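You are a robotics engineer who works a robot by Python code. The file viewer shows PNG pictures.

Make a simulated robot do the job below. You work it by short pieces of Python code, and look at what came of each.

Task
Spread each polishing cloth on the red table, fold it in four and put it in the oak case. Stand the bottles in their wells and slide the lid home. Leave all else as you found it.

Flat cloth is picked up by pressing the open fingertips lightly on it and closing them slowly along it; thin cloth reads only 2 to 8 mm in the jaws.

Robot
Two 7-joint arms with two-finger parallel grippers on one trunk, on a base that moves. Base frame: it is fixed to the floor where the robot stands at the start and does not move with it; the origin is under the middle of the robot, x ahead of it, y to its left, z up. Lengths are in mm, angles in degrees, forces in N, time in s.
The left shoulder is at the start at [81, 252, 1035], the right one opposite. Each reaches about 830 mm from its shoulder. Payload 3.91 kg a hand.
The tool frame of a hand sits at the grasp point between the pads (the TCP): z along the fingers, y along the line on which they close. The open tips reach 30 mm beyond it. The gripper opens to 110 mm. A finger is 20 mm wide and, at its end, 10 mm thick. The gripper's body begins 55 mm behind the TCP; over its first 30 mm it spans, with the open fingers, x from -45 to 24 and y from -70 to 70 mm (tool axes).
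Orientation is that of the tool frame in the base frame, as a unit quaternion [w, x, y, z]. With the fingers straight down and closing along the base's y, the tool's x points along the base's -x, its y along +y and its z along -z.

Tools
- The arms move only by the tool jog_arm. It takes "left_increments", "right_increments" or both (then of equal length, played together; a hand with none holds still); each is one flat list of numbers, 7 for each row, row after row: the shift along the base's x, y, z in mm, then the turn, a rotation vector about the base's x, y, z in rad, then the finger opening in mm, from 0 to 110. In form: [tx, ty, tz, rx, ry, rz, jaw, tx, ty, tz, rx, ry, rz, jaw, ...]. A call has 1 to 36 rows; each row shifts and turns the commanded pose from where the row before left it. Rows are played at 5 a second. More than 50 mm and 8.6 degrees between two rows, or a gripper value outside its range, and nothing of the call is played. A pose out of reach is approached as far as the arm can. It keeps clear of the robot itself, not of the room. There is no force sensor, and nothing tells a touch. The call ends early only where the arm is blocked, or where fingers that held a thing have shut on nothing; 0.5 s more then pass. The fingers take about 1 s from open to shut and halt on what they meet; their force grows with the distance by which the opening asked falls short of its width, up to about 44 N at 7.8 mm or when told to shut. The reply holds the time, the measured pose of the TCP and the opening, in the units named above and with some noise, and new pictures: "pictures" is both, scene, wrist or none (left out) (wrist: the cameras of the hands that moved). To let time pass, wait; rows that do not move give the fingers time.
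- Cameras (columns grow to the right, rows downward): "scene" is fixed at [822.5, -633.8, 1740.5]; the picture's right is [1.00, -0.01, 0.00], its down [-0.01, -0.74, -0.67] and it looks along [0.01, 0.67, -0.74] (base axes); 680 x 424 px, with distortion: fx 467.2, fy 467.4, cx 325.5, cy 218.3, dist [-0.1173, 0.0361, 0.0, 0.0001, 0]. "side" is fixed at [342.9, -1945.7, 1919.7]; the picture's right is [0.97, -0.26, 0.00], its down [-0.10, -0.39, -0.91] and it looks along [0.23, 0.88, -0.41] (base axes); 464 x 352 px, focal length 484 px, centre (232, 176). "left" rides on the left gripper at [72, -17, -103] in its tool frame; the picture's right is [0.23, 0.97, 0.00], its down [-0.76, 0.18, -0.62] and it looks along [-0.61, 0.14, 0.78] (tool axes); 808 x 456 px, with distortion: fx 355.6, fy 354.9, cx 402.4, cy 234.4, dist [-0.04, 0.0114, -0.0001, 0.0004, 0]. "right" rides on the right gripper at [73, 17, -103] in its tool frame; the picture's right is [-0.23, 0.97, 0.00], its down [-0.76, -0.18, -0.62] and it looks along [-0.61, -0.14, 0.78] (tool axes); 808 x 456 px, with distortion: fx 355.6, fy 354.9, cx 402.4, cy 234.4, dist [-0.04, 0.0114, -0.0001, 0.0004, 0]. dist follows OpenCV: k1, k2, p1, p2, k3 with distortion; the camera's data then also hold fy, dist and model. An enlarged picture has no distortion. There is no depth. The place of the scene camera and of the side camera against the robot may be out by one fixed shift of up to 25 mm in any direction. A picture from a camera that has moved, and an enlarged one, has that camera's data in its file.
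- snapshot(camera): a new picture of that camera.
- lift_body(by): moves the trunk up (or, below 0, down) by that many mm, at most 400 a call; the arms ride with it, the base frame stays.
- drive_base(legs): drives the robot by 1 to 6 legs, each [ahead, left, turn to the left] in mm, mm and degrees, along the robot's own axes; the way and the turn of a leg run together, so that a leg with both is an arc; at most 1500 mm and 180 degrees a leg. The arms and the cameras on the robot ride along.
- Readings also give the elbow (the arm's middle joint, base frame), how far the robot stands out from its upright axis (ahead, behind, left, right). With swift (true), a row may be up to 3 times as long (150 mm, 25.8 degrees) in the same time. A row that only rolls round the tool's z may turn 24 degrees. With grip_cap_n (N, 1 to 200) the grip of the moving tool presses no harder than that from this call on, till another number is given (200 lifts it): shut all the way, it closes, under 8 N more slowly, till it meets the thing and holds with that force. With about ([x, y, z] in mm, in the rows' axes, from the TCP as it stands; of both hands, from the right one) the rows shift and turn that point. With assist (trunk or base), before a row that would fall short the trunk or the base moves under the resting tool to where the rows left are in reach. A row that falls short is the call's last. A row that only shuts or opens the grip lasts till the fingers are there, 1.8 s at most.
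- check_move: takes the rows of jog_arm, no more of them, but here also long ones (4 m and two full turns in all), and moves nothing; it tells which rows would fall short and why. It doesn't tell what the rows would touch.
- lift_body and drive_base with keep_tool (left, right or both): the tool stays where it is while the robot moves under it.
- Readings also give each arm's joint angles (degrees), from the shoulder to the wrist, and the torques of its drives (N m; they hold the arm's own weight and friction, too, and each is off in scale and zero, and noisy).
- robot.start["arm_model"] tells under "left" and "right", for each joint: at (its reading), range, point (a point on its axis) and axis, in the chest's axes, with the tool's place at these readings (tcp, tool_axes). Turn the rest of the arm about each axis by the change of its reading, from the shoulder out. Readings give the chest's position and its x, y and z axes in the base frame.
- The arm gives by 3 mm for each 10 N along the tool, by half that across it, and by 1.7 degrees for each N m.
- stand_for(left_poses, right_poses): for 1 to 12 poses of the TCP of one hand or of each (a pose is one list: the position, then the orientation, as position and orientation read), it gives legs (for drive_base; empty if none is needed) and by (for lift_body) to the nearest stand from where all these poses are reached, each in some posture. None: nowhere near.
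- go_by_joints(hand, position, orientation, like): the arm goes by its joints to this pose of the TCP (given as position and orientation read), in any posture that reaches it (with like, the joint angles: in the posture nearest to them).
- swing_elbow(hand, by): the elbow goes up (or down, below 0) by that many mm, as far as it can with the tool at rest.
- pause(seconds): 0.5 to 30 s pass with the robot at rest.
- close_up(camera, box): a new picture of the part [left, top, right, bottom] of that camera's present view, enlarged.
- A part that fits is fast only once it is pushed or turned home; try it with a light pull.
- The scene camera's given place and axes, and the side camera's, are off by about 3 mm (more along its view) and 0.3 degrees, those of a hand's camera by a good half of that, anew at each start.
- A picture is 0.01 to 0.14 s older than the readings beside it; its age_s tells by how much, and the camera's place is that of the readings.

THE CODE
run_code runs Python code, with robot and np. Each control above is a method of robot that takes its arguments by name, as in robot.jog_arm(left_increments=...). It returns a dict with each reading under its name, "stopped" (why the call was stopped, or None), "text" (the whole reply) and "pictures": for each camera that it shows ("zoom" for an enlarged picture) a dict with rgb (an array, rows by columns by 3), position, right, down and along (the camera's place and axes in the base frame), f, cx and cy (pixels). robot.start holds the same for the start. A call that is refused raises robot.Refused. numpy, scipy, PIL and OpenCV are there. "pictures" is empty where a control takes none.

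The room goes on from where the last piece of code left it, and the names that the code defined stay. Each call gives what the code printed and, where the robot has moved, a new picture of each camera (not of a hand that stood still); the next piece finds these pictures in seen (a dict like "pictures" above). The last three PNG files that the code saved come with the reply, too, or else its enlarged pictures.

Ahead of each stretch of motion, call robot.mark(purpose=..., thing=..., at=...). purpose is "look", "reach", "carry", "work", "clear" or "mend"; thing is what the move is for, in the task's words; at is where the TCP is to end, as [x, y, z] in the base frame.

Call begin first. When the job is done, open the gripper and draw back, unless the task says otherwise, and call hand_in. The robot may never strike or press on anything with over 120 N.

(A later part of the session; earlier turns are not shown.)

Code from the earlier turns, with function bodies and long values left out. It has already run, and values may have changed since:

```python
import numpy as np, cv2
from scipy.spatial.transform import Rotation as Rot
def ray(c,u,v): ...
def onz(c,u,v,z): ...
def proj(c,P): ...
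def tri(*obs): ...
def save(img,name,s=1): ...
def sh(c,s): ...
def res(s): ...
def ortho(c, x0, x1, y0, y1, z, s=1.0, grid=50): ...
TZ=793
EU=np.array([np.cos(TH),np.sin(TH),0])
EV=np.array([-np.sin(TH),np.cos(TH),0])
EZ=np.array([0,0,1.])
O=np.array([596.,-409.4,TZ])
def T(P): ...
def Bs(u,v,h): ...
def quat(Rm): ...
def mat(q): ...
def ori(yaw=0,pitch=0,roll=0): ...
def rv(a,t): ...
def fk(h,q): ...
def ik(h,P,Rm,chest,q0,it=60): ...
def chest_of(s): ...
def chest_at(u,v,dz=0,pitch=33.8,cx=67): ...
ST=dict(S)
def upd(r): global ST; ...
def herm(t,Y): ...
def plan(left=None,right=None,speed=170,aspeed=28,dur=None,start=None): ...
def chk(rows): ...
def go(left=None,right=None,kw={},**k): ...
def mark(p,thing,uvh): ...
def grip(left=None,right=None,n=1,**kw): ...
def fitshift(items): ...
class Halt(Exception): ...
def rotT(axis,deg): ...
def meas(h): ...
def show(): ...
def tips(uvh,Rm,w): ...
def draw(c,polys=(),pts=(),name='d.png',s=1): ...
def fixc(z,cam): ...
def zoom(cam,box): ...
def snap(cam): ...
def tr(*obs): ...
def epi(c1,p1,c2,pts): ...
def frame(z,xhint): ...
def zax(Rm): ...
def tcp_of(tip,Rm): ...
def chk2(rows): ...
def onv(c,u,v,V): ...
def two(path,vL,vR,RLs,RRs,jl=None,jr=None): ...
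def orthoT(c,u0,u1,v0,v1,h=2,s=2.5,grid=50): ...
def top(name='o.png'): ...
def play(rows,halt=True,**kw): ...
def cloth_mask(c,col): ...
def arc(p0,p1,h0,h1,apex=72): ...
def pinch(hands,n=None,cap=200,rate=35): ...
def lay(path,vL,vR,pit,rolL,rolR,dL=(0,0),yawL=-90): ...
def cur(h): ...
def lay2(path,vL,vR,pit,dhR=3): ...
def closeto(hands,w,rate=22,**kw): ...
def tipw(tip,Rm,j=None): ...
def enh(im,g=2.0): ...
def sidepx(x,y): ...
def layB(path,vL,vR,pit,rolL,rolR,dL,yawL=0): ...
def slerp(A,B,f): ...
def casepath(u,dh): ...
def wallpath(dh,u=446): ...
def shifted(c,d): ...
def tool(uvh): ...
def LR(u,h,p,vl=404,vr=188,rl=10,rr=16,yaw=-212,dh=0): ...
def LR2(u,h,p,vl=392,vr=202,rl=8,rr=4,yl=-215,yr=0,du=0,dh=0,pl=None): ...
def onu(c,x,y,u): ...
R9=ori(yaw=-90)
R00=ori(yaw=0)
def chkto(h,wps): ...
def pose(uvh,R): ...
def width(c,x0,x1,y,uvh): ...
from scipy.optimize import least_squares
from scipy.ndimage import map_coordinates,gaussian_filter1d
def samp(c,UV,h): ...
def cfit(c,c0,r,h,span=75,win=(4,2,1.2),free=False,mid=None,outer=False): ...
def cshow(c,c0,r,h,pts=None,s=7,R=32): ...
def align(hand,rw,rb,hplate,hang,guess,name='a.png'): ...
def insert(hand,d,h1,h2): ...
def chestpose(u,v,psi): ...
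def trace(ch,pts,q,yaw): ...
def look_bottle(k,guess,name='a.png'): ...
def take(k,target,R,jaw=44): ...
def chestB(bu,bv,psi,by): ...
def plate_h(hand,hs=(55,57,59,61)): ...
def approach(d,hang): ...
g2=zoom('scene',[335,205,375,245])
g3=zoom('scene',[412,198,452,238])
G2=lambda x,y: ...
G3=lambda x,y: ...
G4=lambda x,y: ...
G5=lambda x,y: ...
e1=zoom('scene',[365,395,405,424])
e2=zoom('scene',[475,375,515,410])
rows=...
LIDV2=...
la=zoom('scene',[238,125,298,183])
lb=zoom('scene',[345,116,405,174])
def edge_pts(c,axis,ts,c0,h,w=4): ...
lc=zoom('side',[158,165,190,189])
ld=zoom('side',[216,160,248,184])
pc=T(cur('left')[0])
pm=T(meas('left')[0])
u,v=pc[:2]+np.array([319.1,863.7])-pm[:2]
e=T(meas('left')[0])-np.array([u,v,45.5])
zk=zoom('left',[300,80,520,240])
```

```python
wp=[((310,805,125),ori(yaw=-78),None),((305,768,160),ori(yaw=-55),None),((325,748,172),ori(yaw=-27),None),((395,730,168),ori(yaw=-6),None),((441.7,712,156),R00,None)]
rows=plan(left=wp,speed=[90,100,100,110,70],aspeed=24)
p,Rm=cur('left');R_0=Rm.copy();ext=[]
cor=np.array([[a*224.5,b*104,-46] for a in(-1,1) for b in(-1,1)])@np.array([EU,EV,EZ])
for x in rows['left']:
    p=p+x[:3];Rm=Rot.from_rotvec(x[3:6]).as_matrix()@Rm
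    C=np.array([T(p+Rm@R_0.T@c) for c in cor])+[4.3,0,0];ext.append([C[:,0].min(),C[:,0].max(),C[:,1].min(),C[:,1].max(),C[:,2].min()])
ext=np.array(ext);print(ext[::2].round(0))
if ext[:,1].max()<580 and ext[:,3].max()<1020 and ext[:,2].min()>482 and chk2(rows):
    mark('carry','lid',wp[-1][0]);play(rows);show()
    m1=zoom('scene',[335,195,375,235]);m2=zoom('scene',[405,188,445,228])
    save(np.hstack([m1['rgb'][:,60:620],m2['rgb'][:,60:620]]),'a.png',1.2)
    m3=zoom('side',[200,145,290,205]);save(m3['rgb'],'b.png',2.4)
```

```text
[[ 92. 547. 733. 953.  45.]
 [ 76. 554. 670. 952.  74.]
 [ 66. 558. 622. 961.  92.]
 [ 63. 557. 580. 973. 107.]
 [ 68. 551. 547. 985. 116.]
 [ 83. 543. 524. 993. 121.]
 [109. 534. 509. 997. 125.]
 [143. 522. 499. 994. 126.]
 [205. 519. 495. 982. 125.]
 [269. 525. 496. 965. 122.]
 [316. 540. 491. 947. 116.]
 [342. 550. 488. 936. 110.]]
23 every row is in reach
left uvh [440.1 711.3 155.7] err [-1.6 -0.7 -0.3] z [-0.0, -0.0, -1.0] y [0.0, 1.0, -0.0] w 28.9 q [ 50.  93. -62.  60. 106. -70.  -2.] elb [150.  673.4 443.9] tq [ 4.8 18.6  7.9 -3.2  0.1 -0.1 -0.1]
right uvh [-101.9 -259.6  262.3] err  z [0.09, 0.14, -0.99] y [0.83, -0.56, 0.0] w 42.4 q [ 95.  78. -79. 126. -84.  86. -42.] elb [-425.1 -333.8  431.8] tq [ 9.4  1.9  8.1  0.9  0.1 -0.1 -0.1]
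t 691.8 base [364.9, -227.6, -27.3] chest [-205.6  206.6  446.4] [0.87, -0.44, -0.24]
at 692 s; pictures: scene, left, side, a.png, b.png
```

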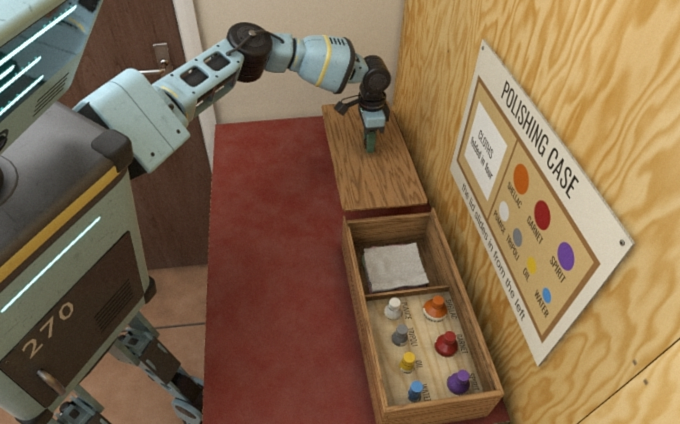

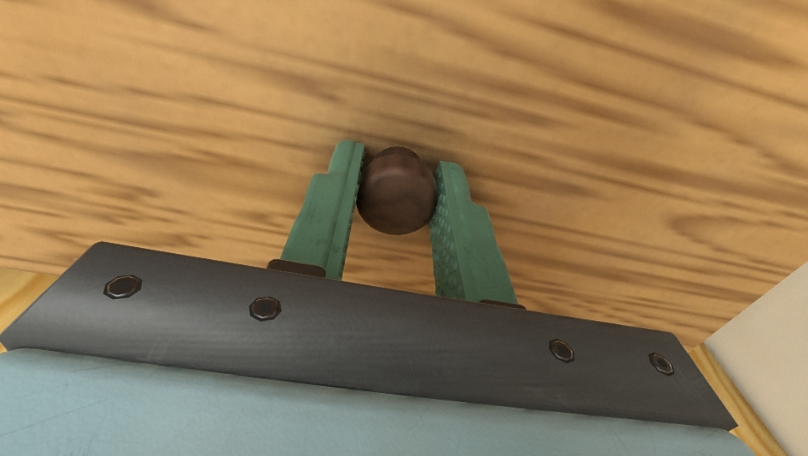

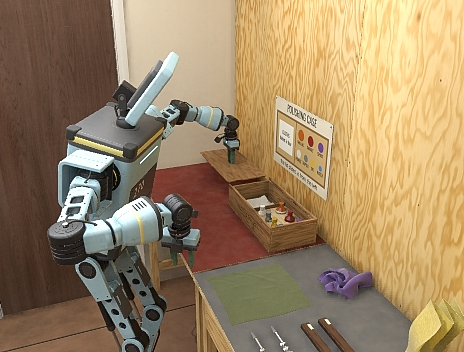

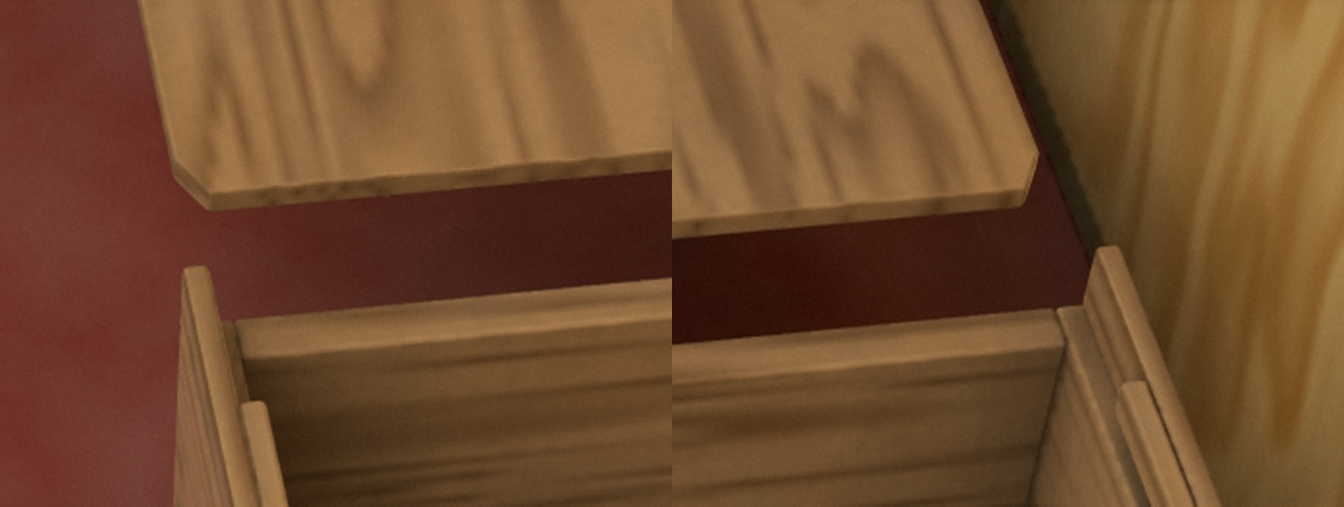

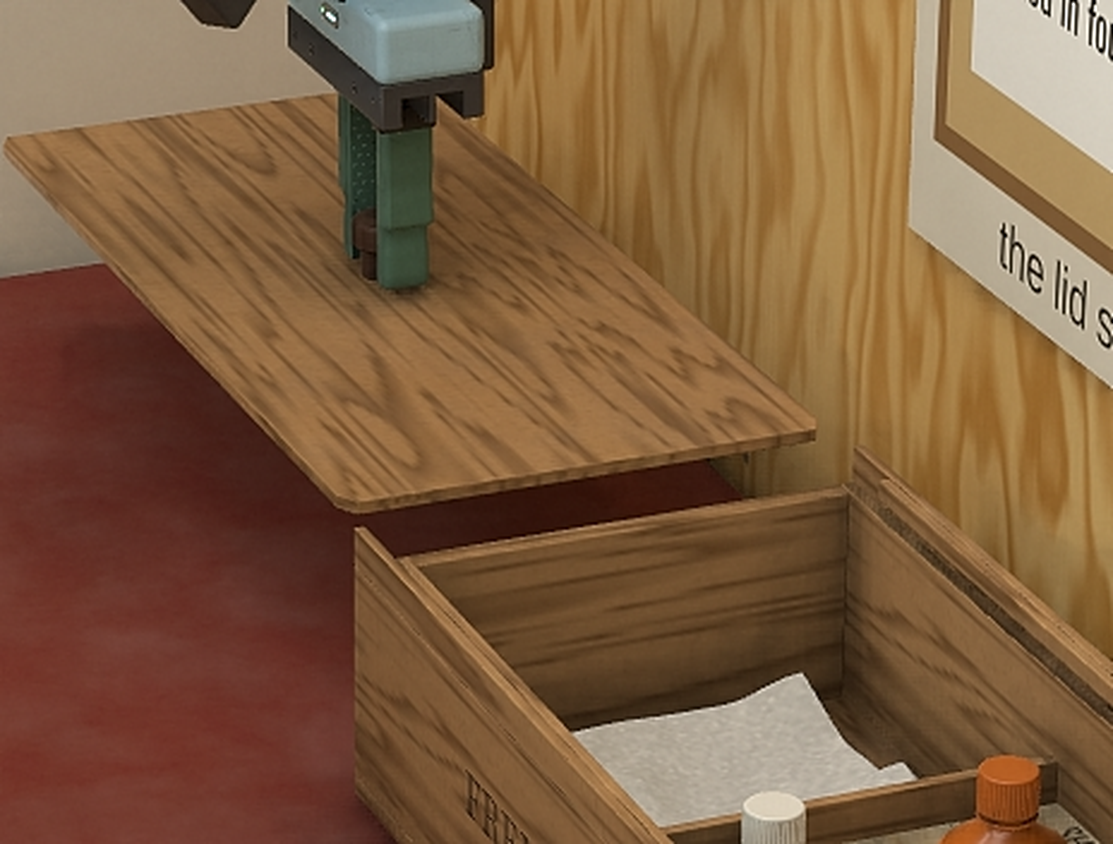

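```python
LW,LL,LT=104.0,224.4,5.0
OUT=np.array([[-LW,-LL+9],[-LW+5,-LL],[LW-5,-LL],[LW,-LL+9],[LW,LL-9],[LW-5,LL],[-LW+5,LL],[-LW,LL-9]])
MB=np.array([EU,EV,EZ])
def lidpts(x,P):
    """x: u,v,h of bottom centre, then rotations about u,v,h in degrees"""
    return O+(Rot.from_rotvec(np.radians(x[3:])).apply(P)+x[:3])@MB
def lid_samples(c,x,step=3,edges=(0,1,2,3,5,7)):
    cam=T(np.array(c['position']))-x[:3];S=[]
    for i in edges:
        a,b=OUT[i],OUT[(i+1)%8];d=(b-a);L=np.linalg.norm(d);d=d/L;n=np.array([d[1],-d[0]])
        z=0 if (cam[:2]-a)@n>0 else LT
        for t in np.arange(2.5,L-2,step): S.append((np.r_[a+d*t,z],np.r_[d,0],i))
    return S
def fit_lid(cams,x0,wins=(14,6,3),mask=None,prior=None):
    x=np.array(x0,float)
    for w in wins:
        obs=[]
        for ci,c in enumerate(cams):
            im=np.log(c['rgb'].astype(float)+12);H,W_=im.shape[:2]
            for P,d,i in lid_samples(c,x):
                if mask and not mask(ci,lidpts(x,P[None])[0],i):continue
                q=proj(c,lidpts(x,np.array([P,P+d])));t=q[1]-q[0];t/=np.linalg.norm(t);n=np.array([-t[1],t[0]])
                if not(w+6<q[0][0]<W_-w-6 and w+6<q[0][1]<H-w-6):continue
                s=np.arange(-w-3,w+3.01,0.25);pts=q[0]+s[None,:,None]*n+np.linspace(-3,3,5)[:,None,None]*t
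                V=np.stack([map_coordinates(im[...,k],[pts[...,1],pts[...,0]],order=1) for k in range(3)],-1).mean(0)
                G=np.linalg.norm(gaussian_filter1d(V,5,axis=0,order=1),axis=-1);G[:12]=0;G[-12:]=0;j=G.argmax()
                if G[j]>0.015: obs.append((ci,P,q[0]+s[j]*n,n,i))
        idx=[[k for k,o in enumerate(obs) if o[0]==ci] for ci in range(len(cams))]
        PP=np.array([o[1] for o in obs]);QQ=np.array([o[2] for o in obs]);NN=np.array([o[3] for o in obs])
        def f(y):
            Wd=lidpts(y,PP);r=np.zeros(len(obs))
            for c,ii in zip(cams,idx):
                if ii:r[ii]=((proj(c,Wd[ii])-QQ[ii])*NN[ii]).sum(1)
            return r
        s=least_squares(f,x,loss='cauchy',f_scale=0.6);x=s.x
    r=f(x);J=s.jac;sd=np.sqrt(np.diag(np.linalg.inv(J.T@J)))
    print('pose',x.round(2),'n',[len(i) for i in idx],'med',np.median(np.abs(r)).round(2),'sd',sd.round(2))
    return x,obs,r
def lid_draw(c,x,obs=None,ci=None):
    im=np.ascontiguousarray(c['rgb']).copy()
    for P,d,i in lid_samples(c,x,step=6,edges=range(8)):
        q=proj(c,lidpts(x,P[None]))[0]
        if np.abs(q).max()<5000:cv2.circle(im,(int(round(q[0])),int(round(q[1]))),1,(0,255,255),-1)
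    return im
cams=[zoom('scene',[325,160,440,222]),zoom('scene',[310,95,425,165]),zoom('side',[198,145,275,192])]
x0=np.array([443,712,111,0,0,0.])
x,obs,r=fit_lid(cams,x0,wins=(16,7,3))
for k,(c,nm) in enumerate(zip(cams,'abc')): save(lid_draw(c,x),nm+'.png',1.6 if k<2 else 2.2)
def lid_report(x):
    for nm,P in [('lead front',(-LW,-LL,0)),('lead back',(LW,-LL,0)),('trail front',(-LW,LL,0)),('trail back',(LW,LL,0))]:
        print(nm,T(lidpts(x,np.array([P]))[0]).round(1))
lid_report(x)
```

```text
pose [443.6 711.5 113.7  -1.    0.   -0.3] n [190, 232, 401] med 0.29 sd [0.1 0.3 0.2 0.  0.1 0. ]
lead front [338.2 487.7 117.7]
lead back [546.2 486.5 117.5]
trail front [340.9 936.4 109.8]
trail back [548.9 935.2 109.7]
at 692 s; pictures: a.png, b.png, c.png
```

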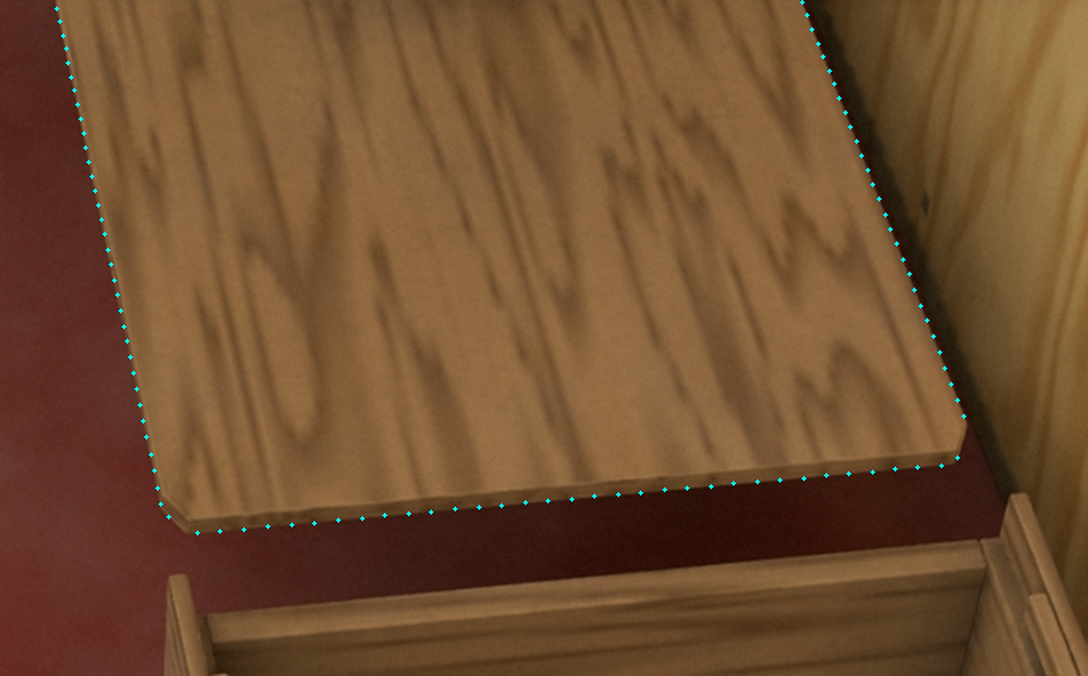

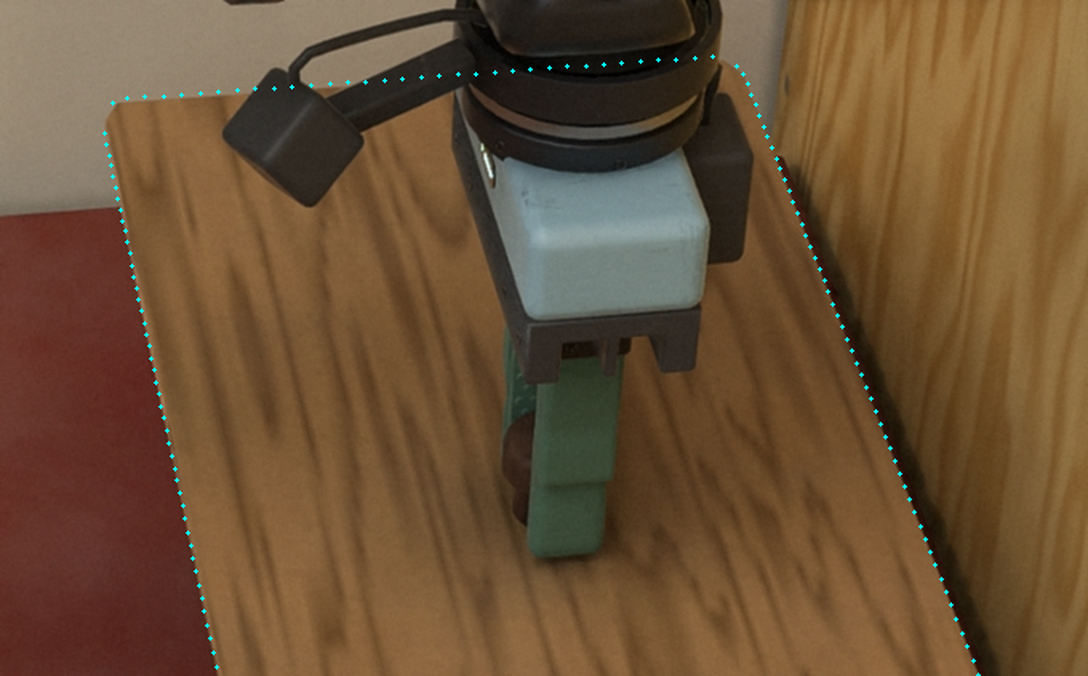

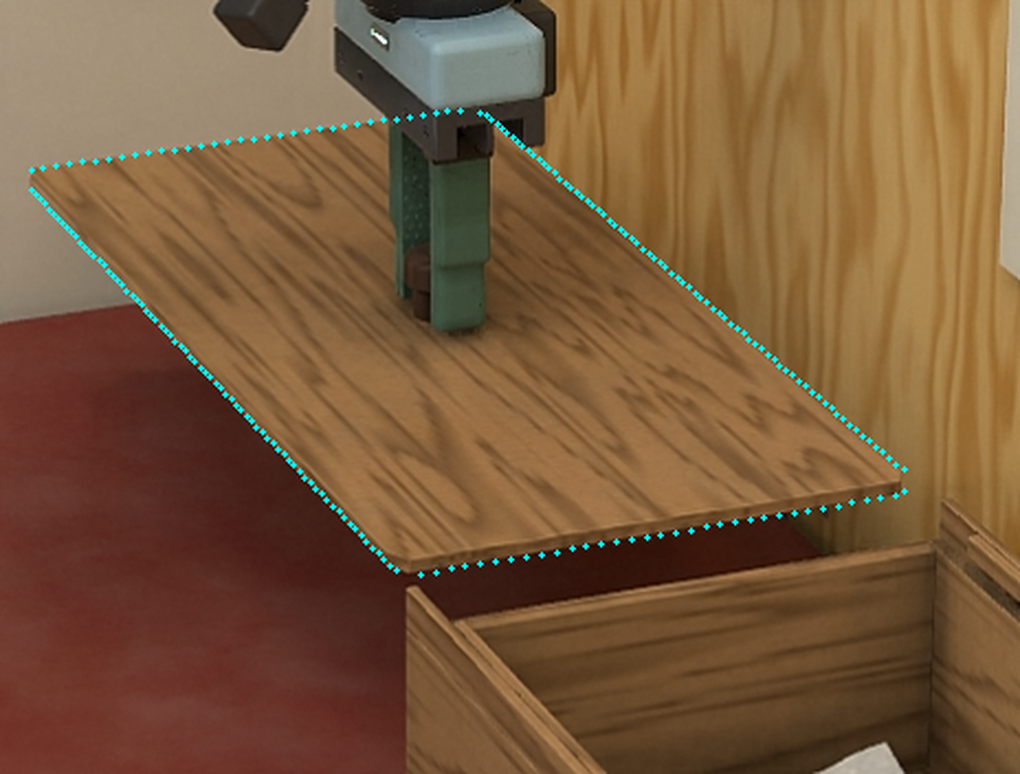

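```python
n1=zoom('side',[220,172,244,190]);n2=zoom('side',[254,166,278,184])
save(np.hstack([n1['rgb'],n2['rgb']]),'a.png',1.5)
n3=zoom('side',[194,146,218,164]);n4=zoom('scene',[310,95,346,118])
save(np.hstack([n3['rgb'],n4['rgb'][:352]]),'b.png',1.3)
print(n4['rgb'].shape)
```

```text
(423, 680, 3)
at 692 s; pictures: a.png, b.png
```

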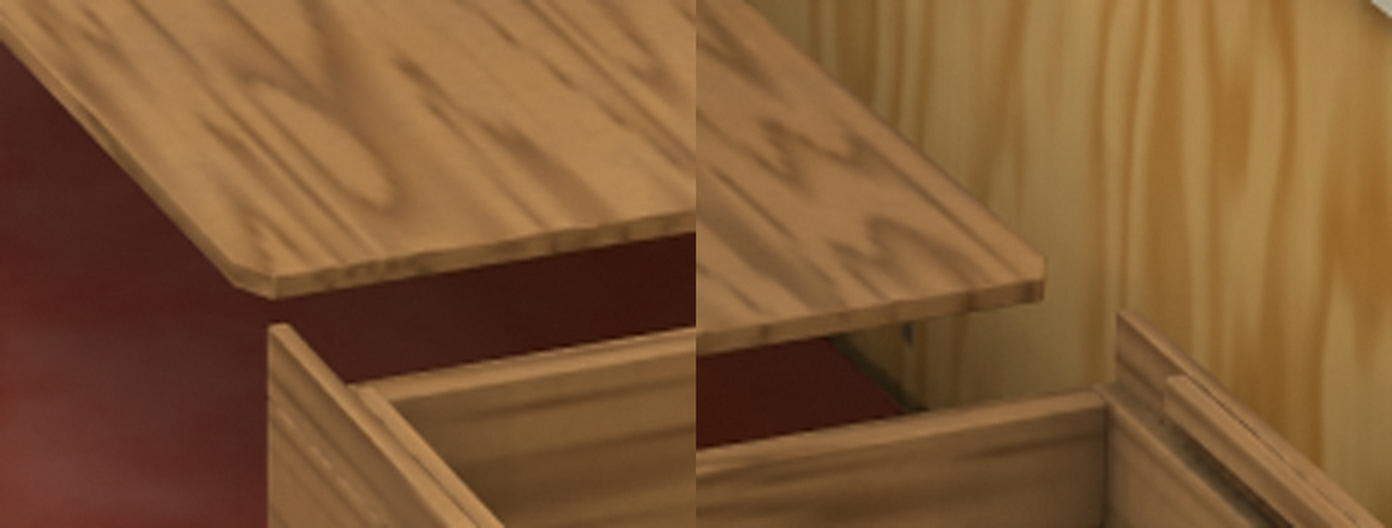

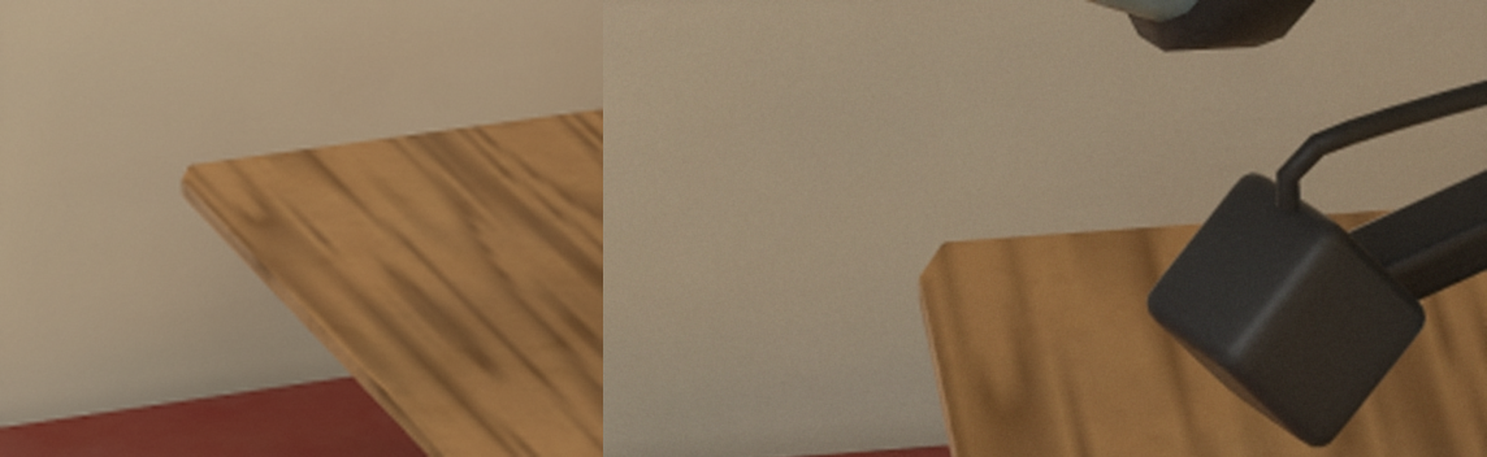

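```python
M1=lambda x,y:(m1,x/1.2+60,y/1.2);M2=lambda x,y:(m2,(x-672)/1.2+60,y/1.2);N1=lambda x,y:(n1,x/1.5,y/1.5);N2=lambda x,y:(n2,(x-696)/1.5,y/1.5)
print('lid lead front bottom');tr(M1(211,210),N1(274,298))
print('lid lead front top');tr(M1(209,193),N1(274,277))
print('lid lead back bottom');tr(M2(1022,205),N2(1042,301))
print('lid lead back top');tr(M2(1025,188),N2(1042,280))
print('case front top');tr(M1(195,267),N1(279,324))
print('case front ledge');tr(M1(236,319),N1(364,383))
print('case back top');tr(M2(1106,247),N2(1126,309))
print('case back ledge');tr(M2(1056,308),N2(1093,389))
print('trail front top');tr((n3,190/1.3,165/1.3),(n4,(944-603)/1.3,243/1.3))
```

```text
lid lead front bottom
[342.9 487.5 118.7] [1.0, 1.0]
lid lead front top
[342.5 487.  123.7] [0.7, 0.7]
lid lead back bottom
[540.8 487.  117.5] [0.7, 0.7]
lid lead back top
[540.5 486.8 122.4] [0.6, 0.6]
case front top
[337.6 471.8 120.7] [0.7, 0.7]
case front ledge
[348.3 463.9 110.6] [3.7, 3.7]
case back top
[552.5 471.9 120.1] [0.5, 0.5]
case back ledge
[546.4 473.7 102.1] [0.5, 0.5]
trail front top
[346.  932.4 116.2] [0.5, 0.5]
at 692 s; pictures: none, as the robot has not moved
```

```python
pc=T(cur('left')[0]);RLID=ori(yaw=0.28,roll=1.05)
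play(plan(left=[(pc+[2.8,-9,-9],RLID,None)],dur=[1.0]));show()
def lid_look(x0):
    v=x0[1]
    q=proj(snap('scene'),lidpts(x0,np.array([[-LW,-LL,0],[LW,-LL,0],[-LW,LL,0],[LW,LL,0]])))
    def box(p,m=8): return [int(max(0,p[:,0].min()-m)),int(max(0,p[:,1].min()-m)),int(p[:,0].max()+m),int(min(424,p[:,1].max()+m))]
    mid=(q[:2]+q[2:])/2
    qs=proj(snap('side'),lidpts(x0,np.array([[-LW,-LL,0],[LW,-LL,0],[-LW,LL,0],[LW,LL,0]])))
    return [zoom('scene',box(np.vstack([q[:2],mid]))),zoom('scene',box(np.vstack([q[2:],mid]))),zoom('side',box(qs,4))]
x0=x+[2.8,-8.2,-9,1.05,0,0.28]
cams=lid_look(x0);x1,obs,r=fit_lid(cams,x0,wins=(8,5,3));lid_report(x1)
m1=zoom('scene',[335,200,375,240]);m2=zoom('scene',[405,193,445,233])
save(np.hstack([m1['rgb'][:,60:620],m2['rgb'][:,60:620]]),'a.png',1.2)
n1=zoom('side',[220,174,244,192]);n2=zoom('side',[254,168,278,186])
save(np.hstack([n1['rgb'],n2['rgb']]),'b.png',1.5)
```

```text
left uvh [443.3 701.8 147. ] err [-1.2 -1.2  0. ] z [0.0, 0.01, -1.0] y [-0.0, 1.0, 0.01] w 28.9 q [ 50.  92. -61.  61. 104. -69.   1.] elb [152.7 671.  439. ] tq [ 5.5 17.6  8.5 -3.5 -0.1 -0.1 -0.1]
right uvh [-101.9 -259.6  262.3] err  z [0.09, 0.14, -0.99] y [0.83, -0.56, 0.0] w 42.4 q [ 95.  78. -79. 126. -84.  86. -42.] elb [-425.1 -333.8  431.8] tq [ 9.6  1.8  8.4  0.9  0.1 -0.1 -0.1]
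t 693.2 base [364.9, -227.6, -27.3] chest [-205.5  206.6  446.4] [0.87, -0.44, -0.24]
pose [446.5 703.7 104.8   0.1   0.    0.2] n [220, 237, 409] med 0.24 sd [0.1 0.2 0.2 0.  0.  0. ]
lead front [343.5 478.9 104.5]
lead back [551.5 479.8 104.4]
trail front [341.6 927.7 105.2]
trail back [549.6 928.6 105. ]
at 693 s; pictures: scene, left, side, a.png, b.png
```

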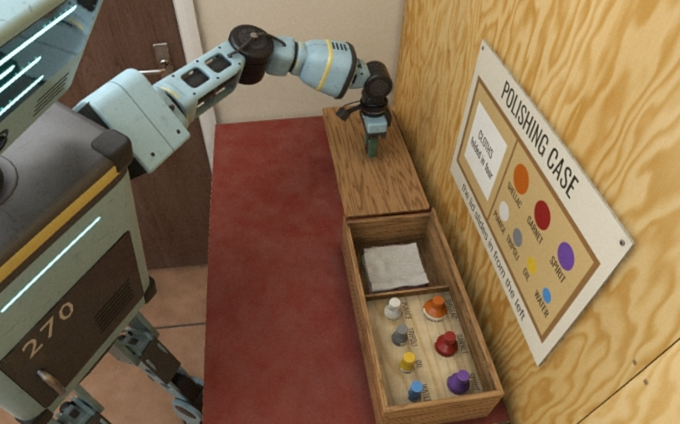

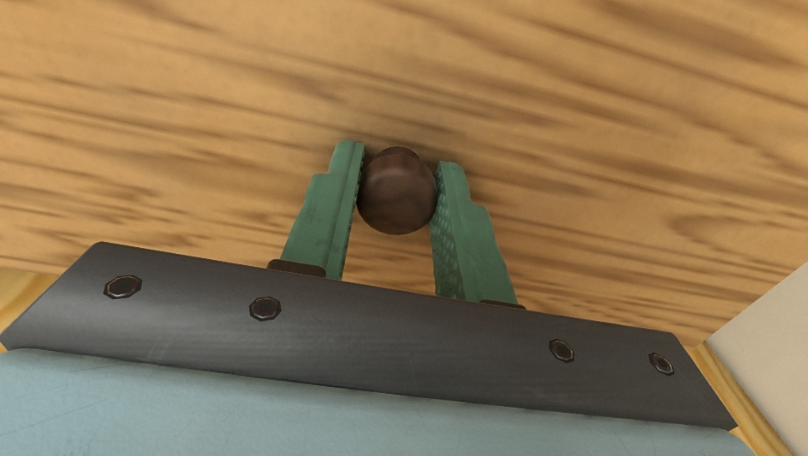

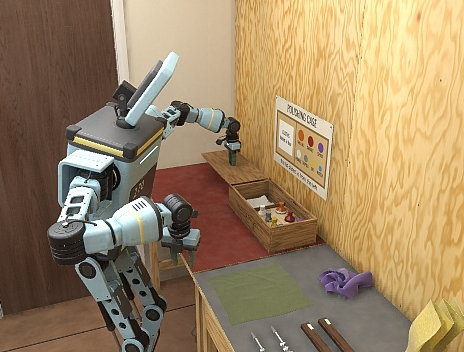

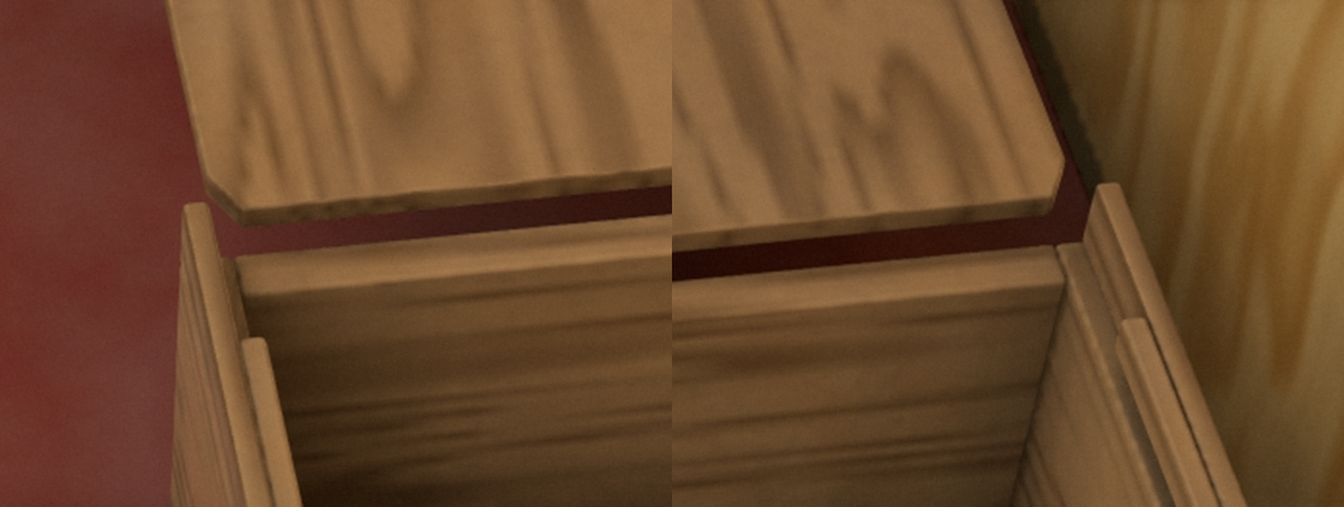

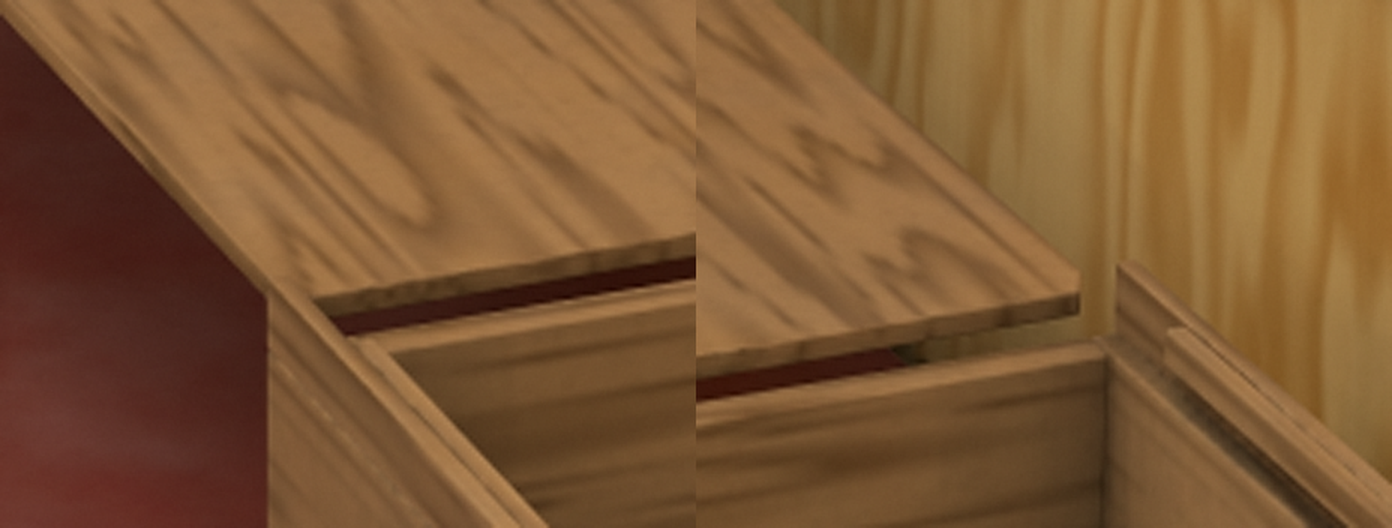

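```python
tr(M2(1050,213),N2(1076,314));tr(M2(1054,245),N2(1092,340))
pc=T(cur('left')[0]);RLID=ori(yaw=0.08,roll=1.05)
mark('work','lid (slide it home)',(443,246,147))
play(plan(left=[(pc+[-0.4,-8,0.4],RLID,None),(pc+[-0.4,-34,0.4],RLID,None)],speed=[20,25]));show()
x0=x1+[-0.4,-34,0.4,0,0,-0.2]
def hid(ci,P,i):
    t=T(P);return t[1]>(500 if i in(0,7) else 476) if i in (0,2,3,7) else (i==5 or 360<t[0]<535)
cams=lid_look(x0);x2,obs,r=fit_lid(cams,x0,wins=(7,4,3),mask=hid);lid_report(x2)
m1=zoom('scene',[335,205,375,245]);m2=zoom('scene',[408,198,448,238])
save(np.hstack([m1['rgb'][:,60:620],m2['rgb'][:,60:620]]),'a.png',1.2)
n1=zoom('side',[222,176,246,194]);n2=zoom('side',[256,170,280,188])
save(np.hstack([n1['rgb'],n2['rgb']]),'b.png',1.5)
```

```text
[545.1 478.2 106.6] [1.1, 1.1]
[545.8 473.  102.7] [0.4, 0.4]
left uvh [443.1 668.4 147.5] err [-1.  -0.6  0.1] z [-0.0, 0.01, -1.0] y [-0.0, 1.0, 0.01] w 28.9 q [ 50.  93. -60.  67. 101. -69.   8.] elb [151.8 672.  442.1] tq [ 6.8 17.1  8.8 -3.2 -0.1 -0.3 -0.1]
right uvh [-101.9 -259.6  262.2] err  z [0.09, 0.14, -0.99] y [0.83, -0.56, 0.0] w 42.4 q [ 95.  78. -79. 126. -84.  86. -42.] elb [-425.1 -333.8  431.8] tq [ 9.8  1.8  8.2  1.1  0.1 -0.1 -0.1]
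t 695.2 base [364.9, -227.6, -27.3] chest [-205.5  206.6  446.3] [0.87, -0.44, -0.24]
pose [446.3 670.5 105.4   0.1  -0.1   0.3] n [186, 237, 367] med 0.25 sd [0.1 0.3 0.2 0.  0.1 0. ]
lead front [343.4 445.6 104.8]
lead back [551.4 446.6 105.2]
trail front [341.2 894.4 105.5]
trail back [549.2 895.4 105.9]
at 695 s; pictures: scene, left, side, a.png, b.png
```

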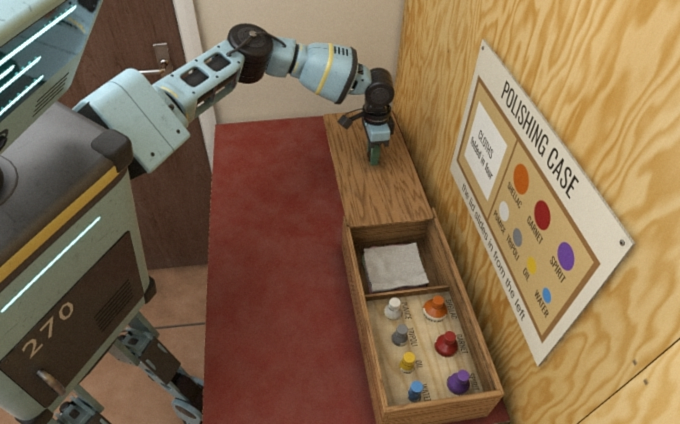

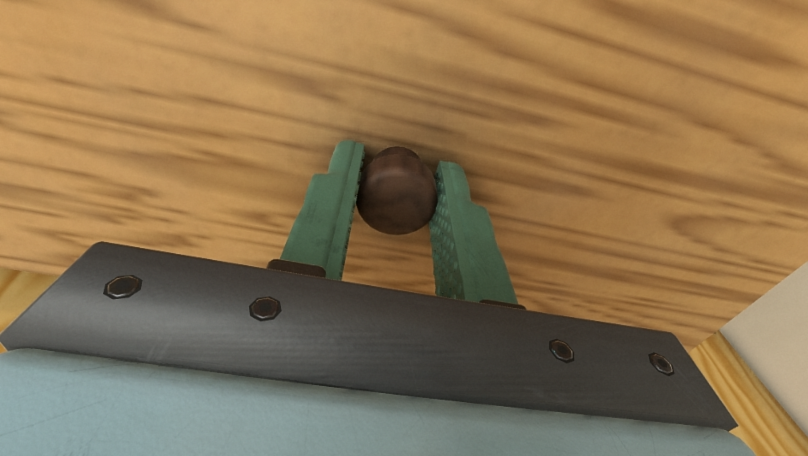

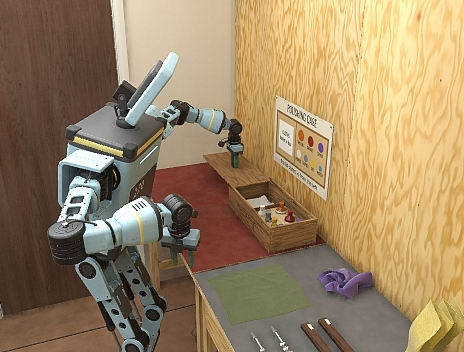

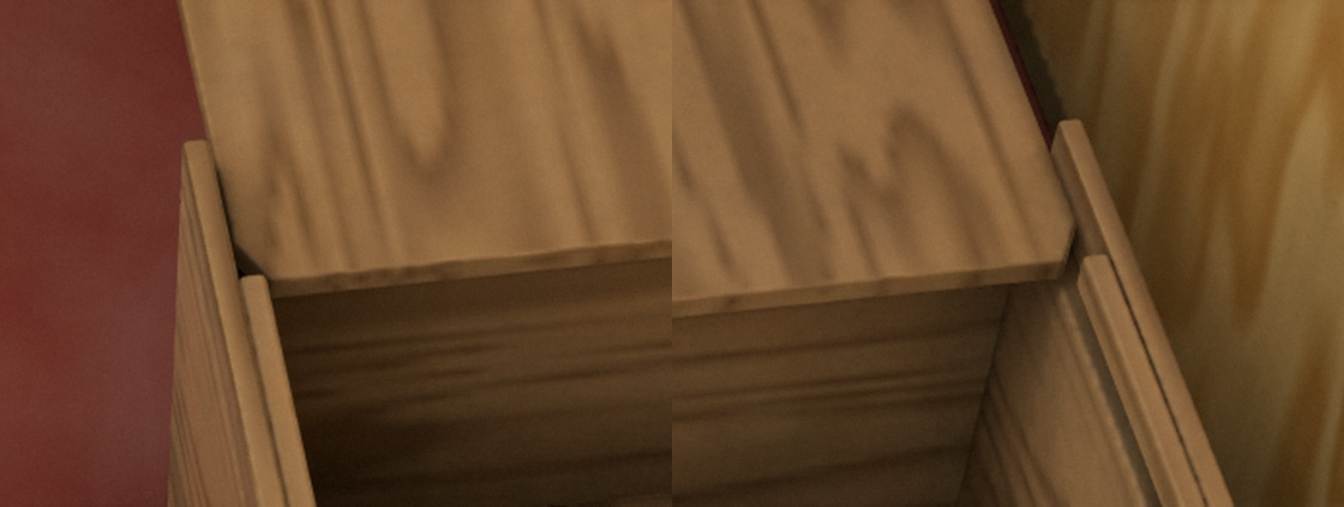

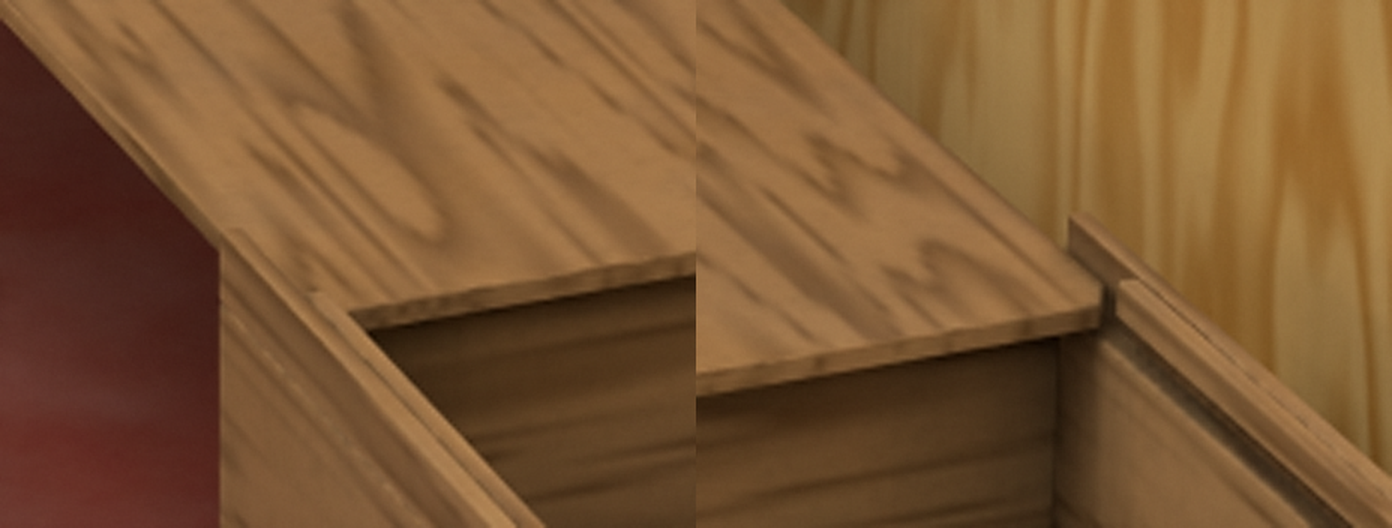

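```python
print('lid top');tr(M2(1061,260),N2(1098,307))
print('lid bottom');tr(M2(1058,277),N2(1098,328))
print('lip top');tr(M2(1082,259),N2(1121,285))
print('lip bottom');tr(M2(1079,284),N2(1118,315))
print('wall top');tr(M2(1068,121),N2(1080,212))
m2z=zoom('scene',[422,208,440,222]);n2z=zoom('side',[264,176,276,185])
save(np.hstack([m2z['rgb'][:352],n2z['rgb']]),'a.png',1.2)
```

```text
lid top
[544.7 445.2 111.3] [0.7, 0.7]
lid bottom
[544.9 445.3 106.5] [0.7, 0.7]
lip top
[545.6 438.  119.2] [0.2, 0.2]
lip bottom
[545.8 438.1 112.4] [0.7, 0.7]
wall top
[552.3 471.1 120.7] [0.3, 0.3]
at 695 s; pictures: a.png
```

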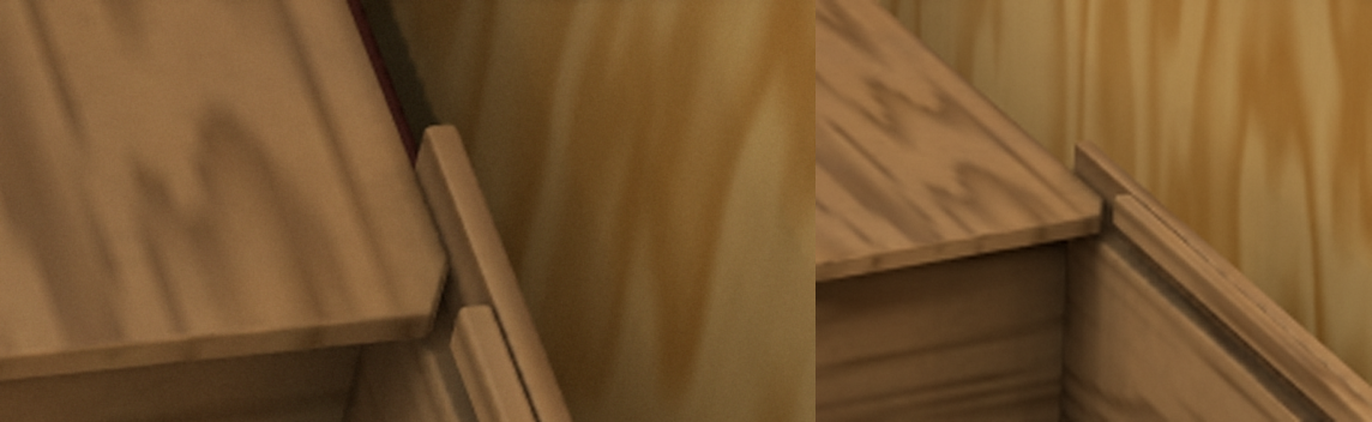

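```python
pc=T(cur('left')[0]);RLID=ori(yaw=-0.15,roll=1.05)
play(plan(left=[(pc+[0,-4,-2.4],RLID,None),(pc+[0,-22,-2.5],RLID,None),(pc+[0,-62,-2.5],RLID,None)],speed=[10,22,35]));show()
x0=x2+[0,-62,-2.5,0,0,-0.25]
cams=lid_look(x0);x3,obs,r=fit_lid(cams,x0,wins=(7,4,3),mask=hid);lid_report(x3)
m1=zoom('scene',[335,205,395,262]);m2=zoom('scene',[400,198,460,255])
save(np.hstack([m1['rgb'][:,60:620],m2['rgb'][:,60:620]]),'a.png',1.2)
n1=zoom('side',[222,172,292,212]);save(n1['rgb'],'b.png',2.4)
```

```text
left uvh [442.7 606.5 144.6] err [-1.4 -0.5 -0.3] z [-0.0, 0.02, -1.0] y [0.0, 1.0, 0.02] w 28.9 q [ 51.  91. -58.  76.  95. -71.  19.] elb [157.2 667.3 435.1] tq [ 7.9 15.8  9.6 -2.5 -0.1 -0.2 -0.1]
right uvh [-101.8 -259.7  262.2] err  z [0.09, 0.14, -0.99] y [0.83, -0.56, 0.0] w 42.4 q [ 95.  78. -79. 126. -84.  86. -42.] elb [-425.1 -333.8  431.8] tq [ 9.7  1.7  8.   0.9  0.1 -0.  -0.1]
t 698.0 base [364.9, -227.6, -27.3] chest [-205.4  206.5  446.3] [0.87, -0.44, -0.24]
pose [445.4 606.4 103.7  -0.5   0.1  -0.2] n [145, 245, 326] med 0.27 sd [0.1 0.2 0.2 0.  0.1 0. ]
lead front [340.5 382.4 106. ]
lead back [548.5 381.6 105.5]
trail front [342.3 831.2 101.9]
trail back [550.3 830.4 101.4]
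at 698 s; pictures: scene, left, side, a.png, b.png
```

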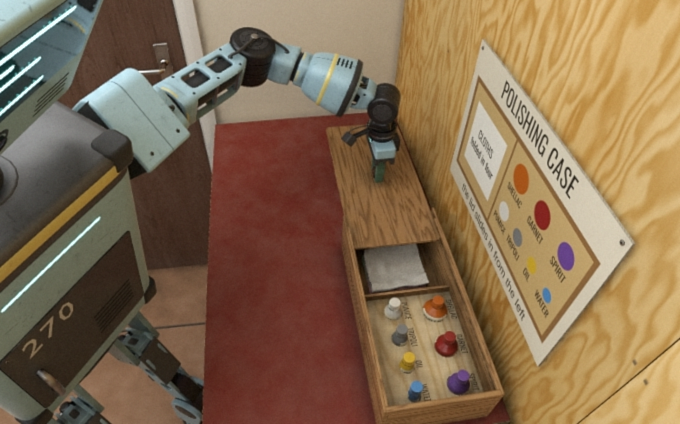

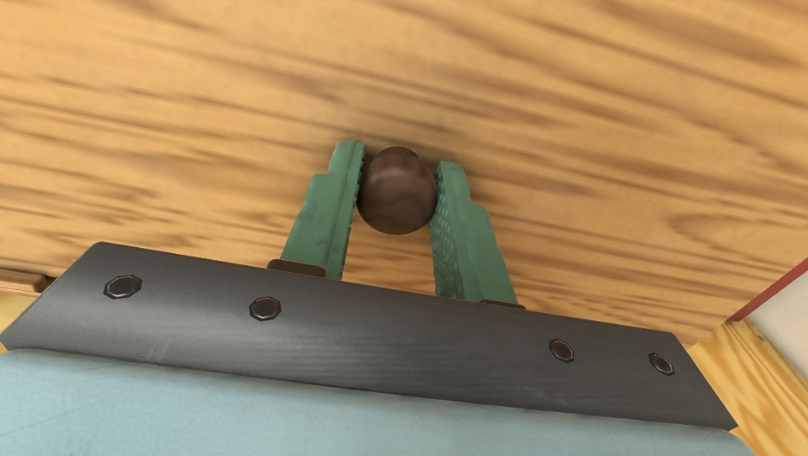

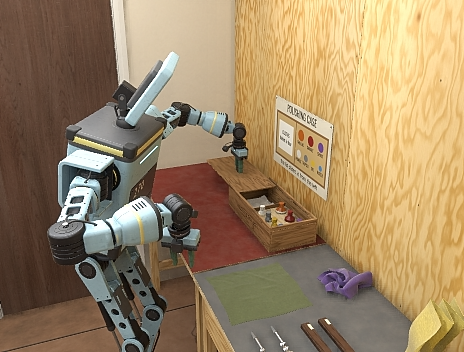

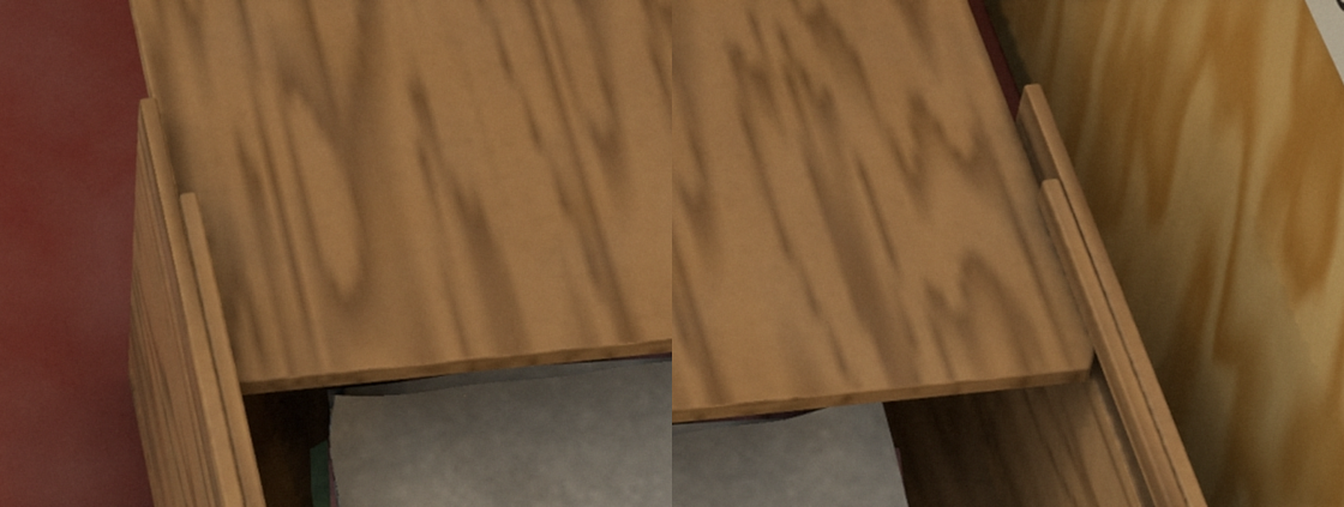

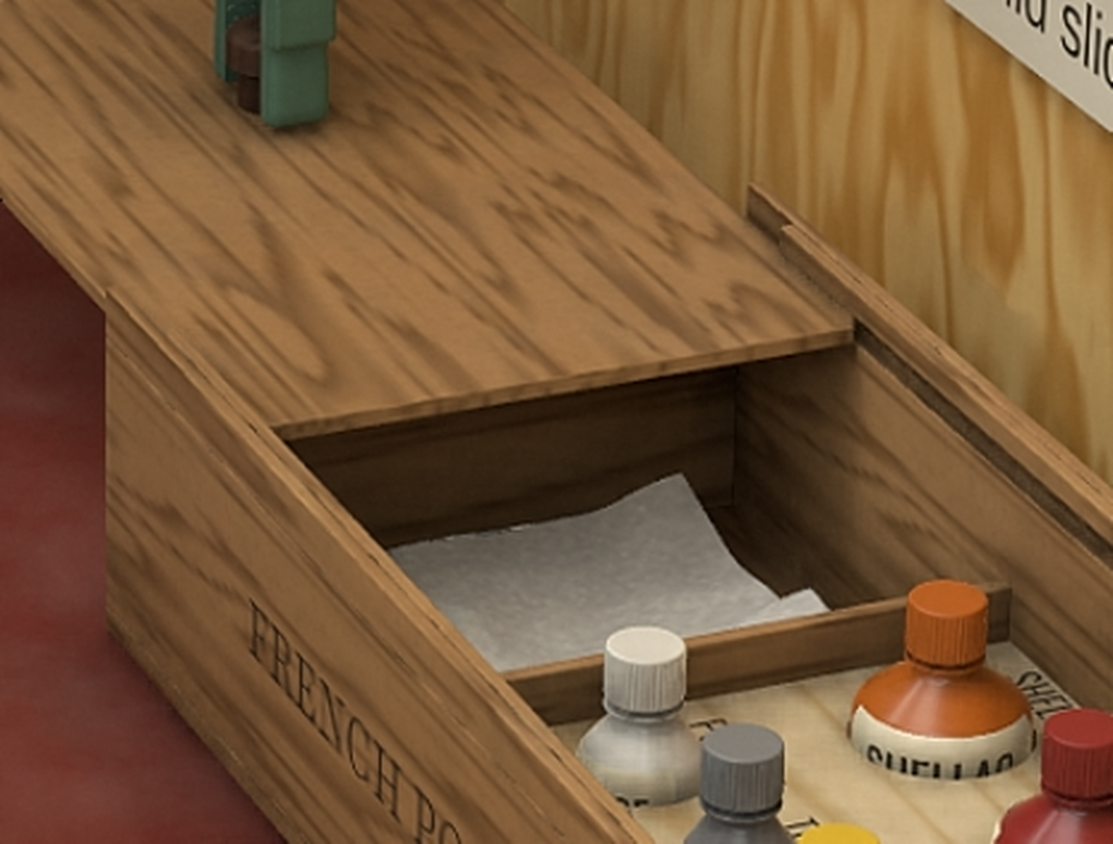

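```python
pc=T(cur('left')[0]);print(pc)
rows=plan(left=[((pc[0]-0.2,560,pc[2]+0.7),RLID,None),((pc[0]-0.8,435,pc[2]+1.0),RLID,None)],speed=[60,70])
if chk2(rows):
    play(rows);show()
    e=T(meas('left')[0])-T(cur('left')[0])
    m1=zoom('scene',[335,205,500,345]);save(m1['rgb'],'a.png',1.5)
    if e[1]<1.0:
        grip(left=35)
        rows=plan(left=[((442,340,pc[2]+2),RLID,35),((441.5,252,pc[2]+2.5),RLID,35)],speed=[75,65])
        play(rows);show()
        e1=zoom('scene',[365,385,415,424]);e2=zoom('scene',[465,368,515,407])
        save(np.hstack([e1['rgb'],e2['rgb']]),'b.png',1)
        m1=zoom('scene',[335,200,445,250]);save(m1['rgb'],'c.png',1.5)
```

```text
[444.1 607.  144.9]
13 every row is in reach
left uvh [442.2 434.6 146. ] err [-1.1 -0.4  0.1] z [-0.0, 0.02, -1.0] y [-0.0, 1.0, 0.02] w 28.9 q [ 58.  76. -52.  88.  79. -84.  44.] elb [199.8 618.8 379. ] tq [12.4 10.8 10.   0.2  0.2 -0.1 -0.1]
right uvh [-101.7 -259.8  262.2] err  z [0.09, 0.14, -0.99] y [0.83, -0.56, 0.0] w 42.4 q [ 95.  78. -79. 126. -84.  86. -42.] elb [-425.1 -333.8  431.8] tq [10.1  2.4  8.1  1.1  0.  -0.1 -0.1]
t 700.9 base [364.9, -227.6, -27.3] chest [-205.3  206.4  446.3] [0.87, -0.44, -0.24]
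left uvh [440.2 251.3 148.1] err [-1.3 -0.7  0.7] z [0.0, 0.02, -1.0] y [-0.0, 1.0, 0.02] w 35.1 q [ 70.  51. -56.  82.  68. -95.  58.] elb [253.  492.6 329. ] tq [15.9  3.8  8.2  1.4  0.   0.1 -0. ]
right uvh [-102.2 -259.6  262.3] err  z [0.09, 0.14, -0.99] y [0.83, -0.56, -0.0] w 42.4 q [ 95.  78. -79. 126. -84.  86. -42.] elb [-425.1 -333.8  431.8] tq [ 9.6  2.1  8.1  1.2  0.  -0.1 -0.1]
t 704.8 base [364.9, -227.6, -27.3] chest [-205.6  206.8  446.3] [0.87, -0.44, -0.24]
at 705 s; pictures: scene, left, side, a.png, b.png, c.png
```

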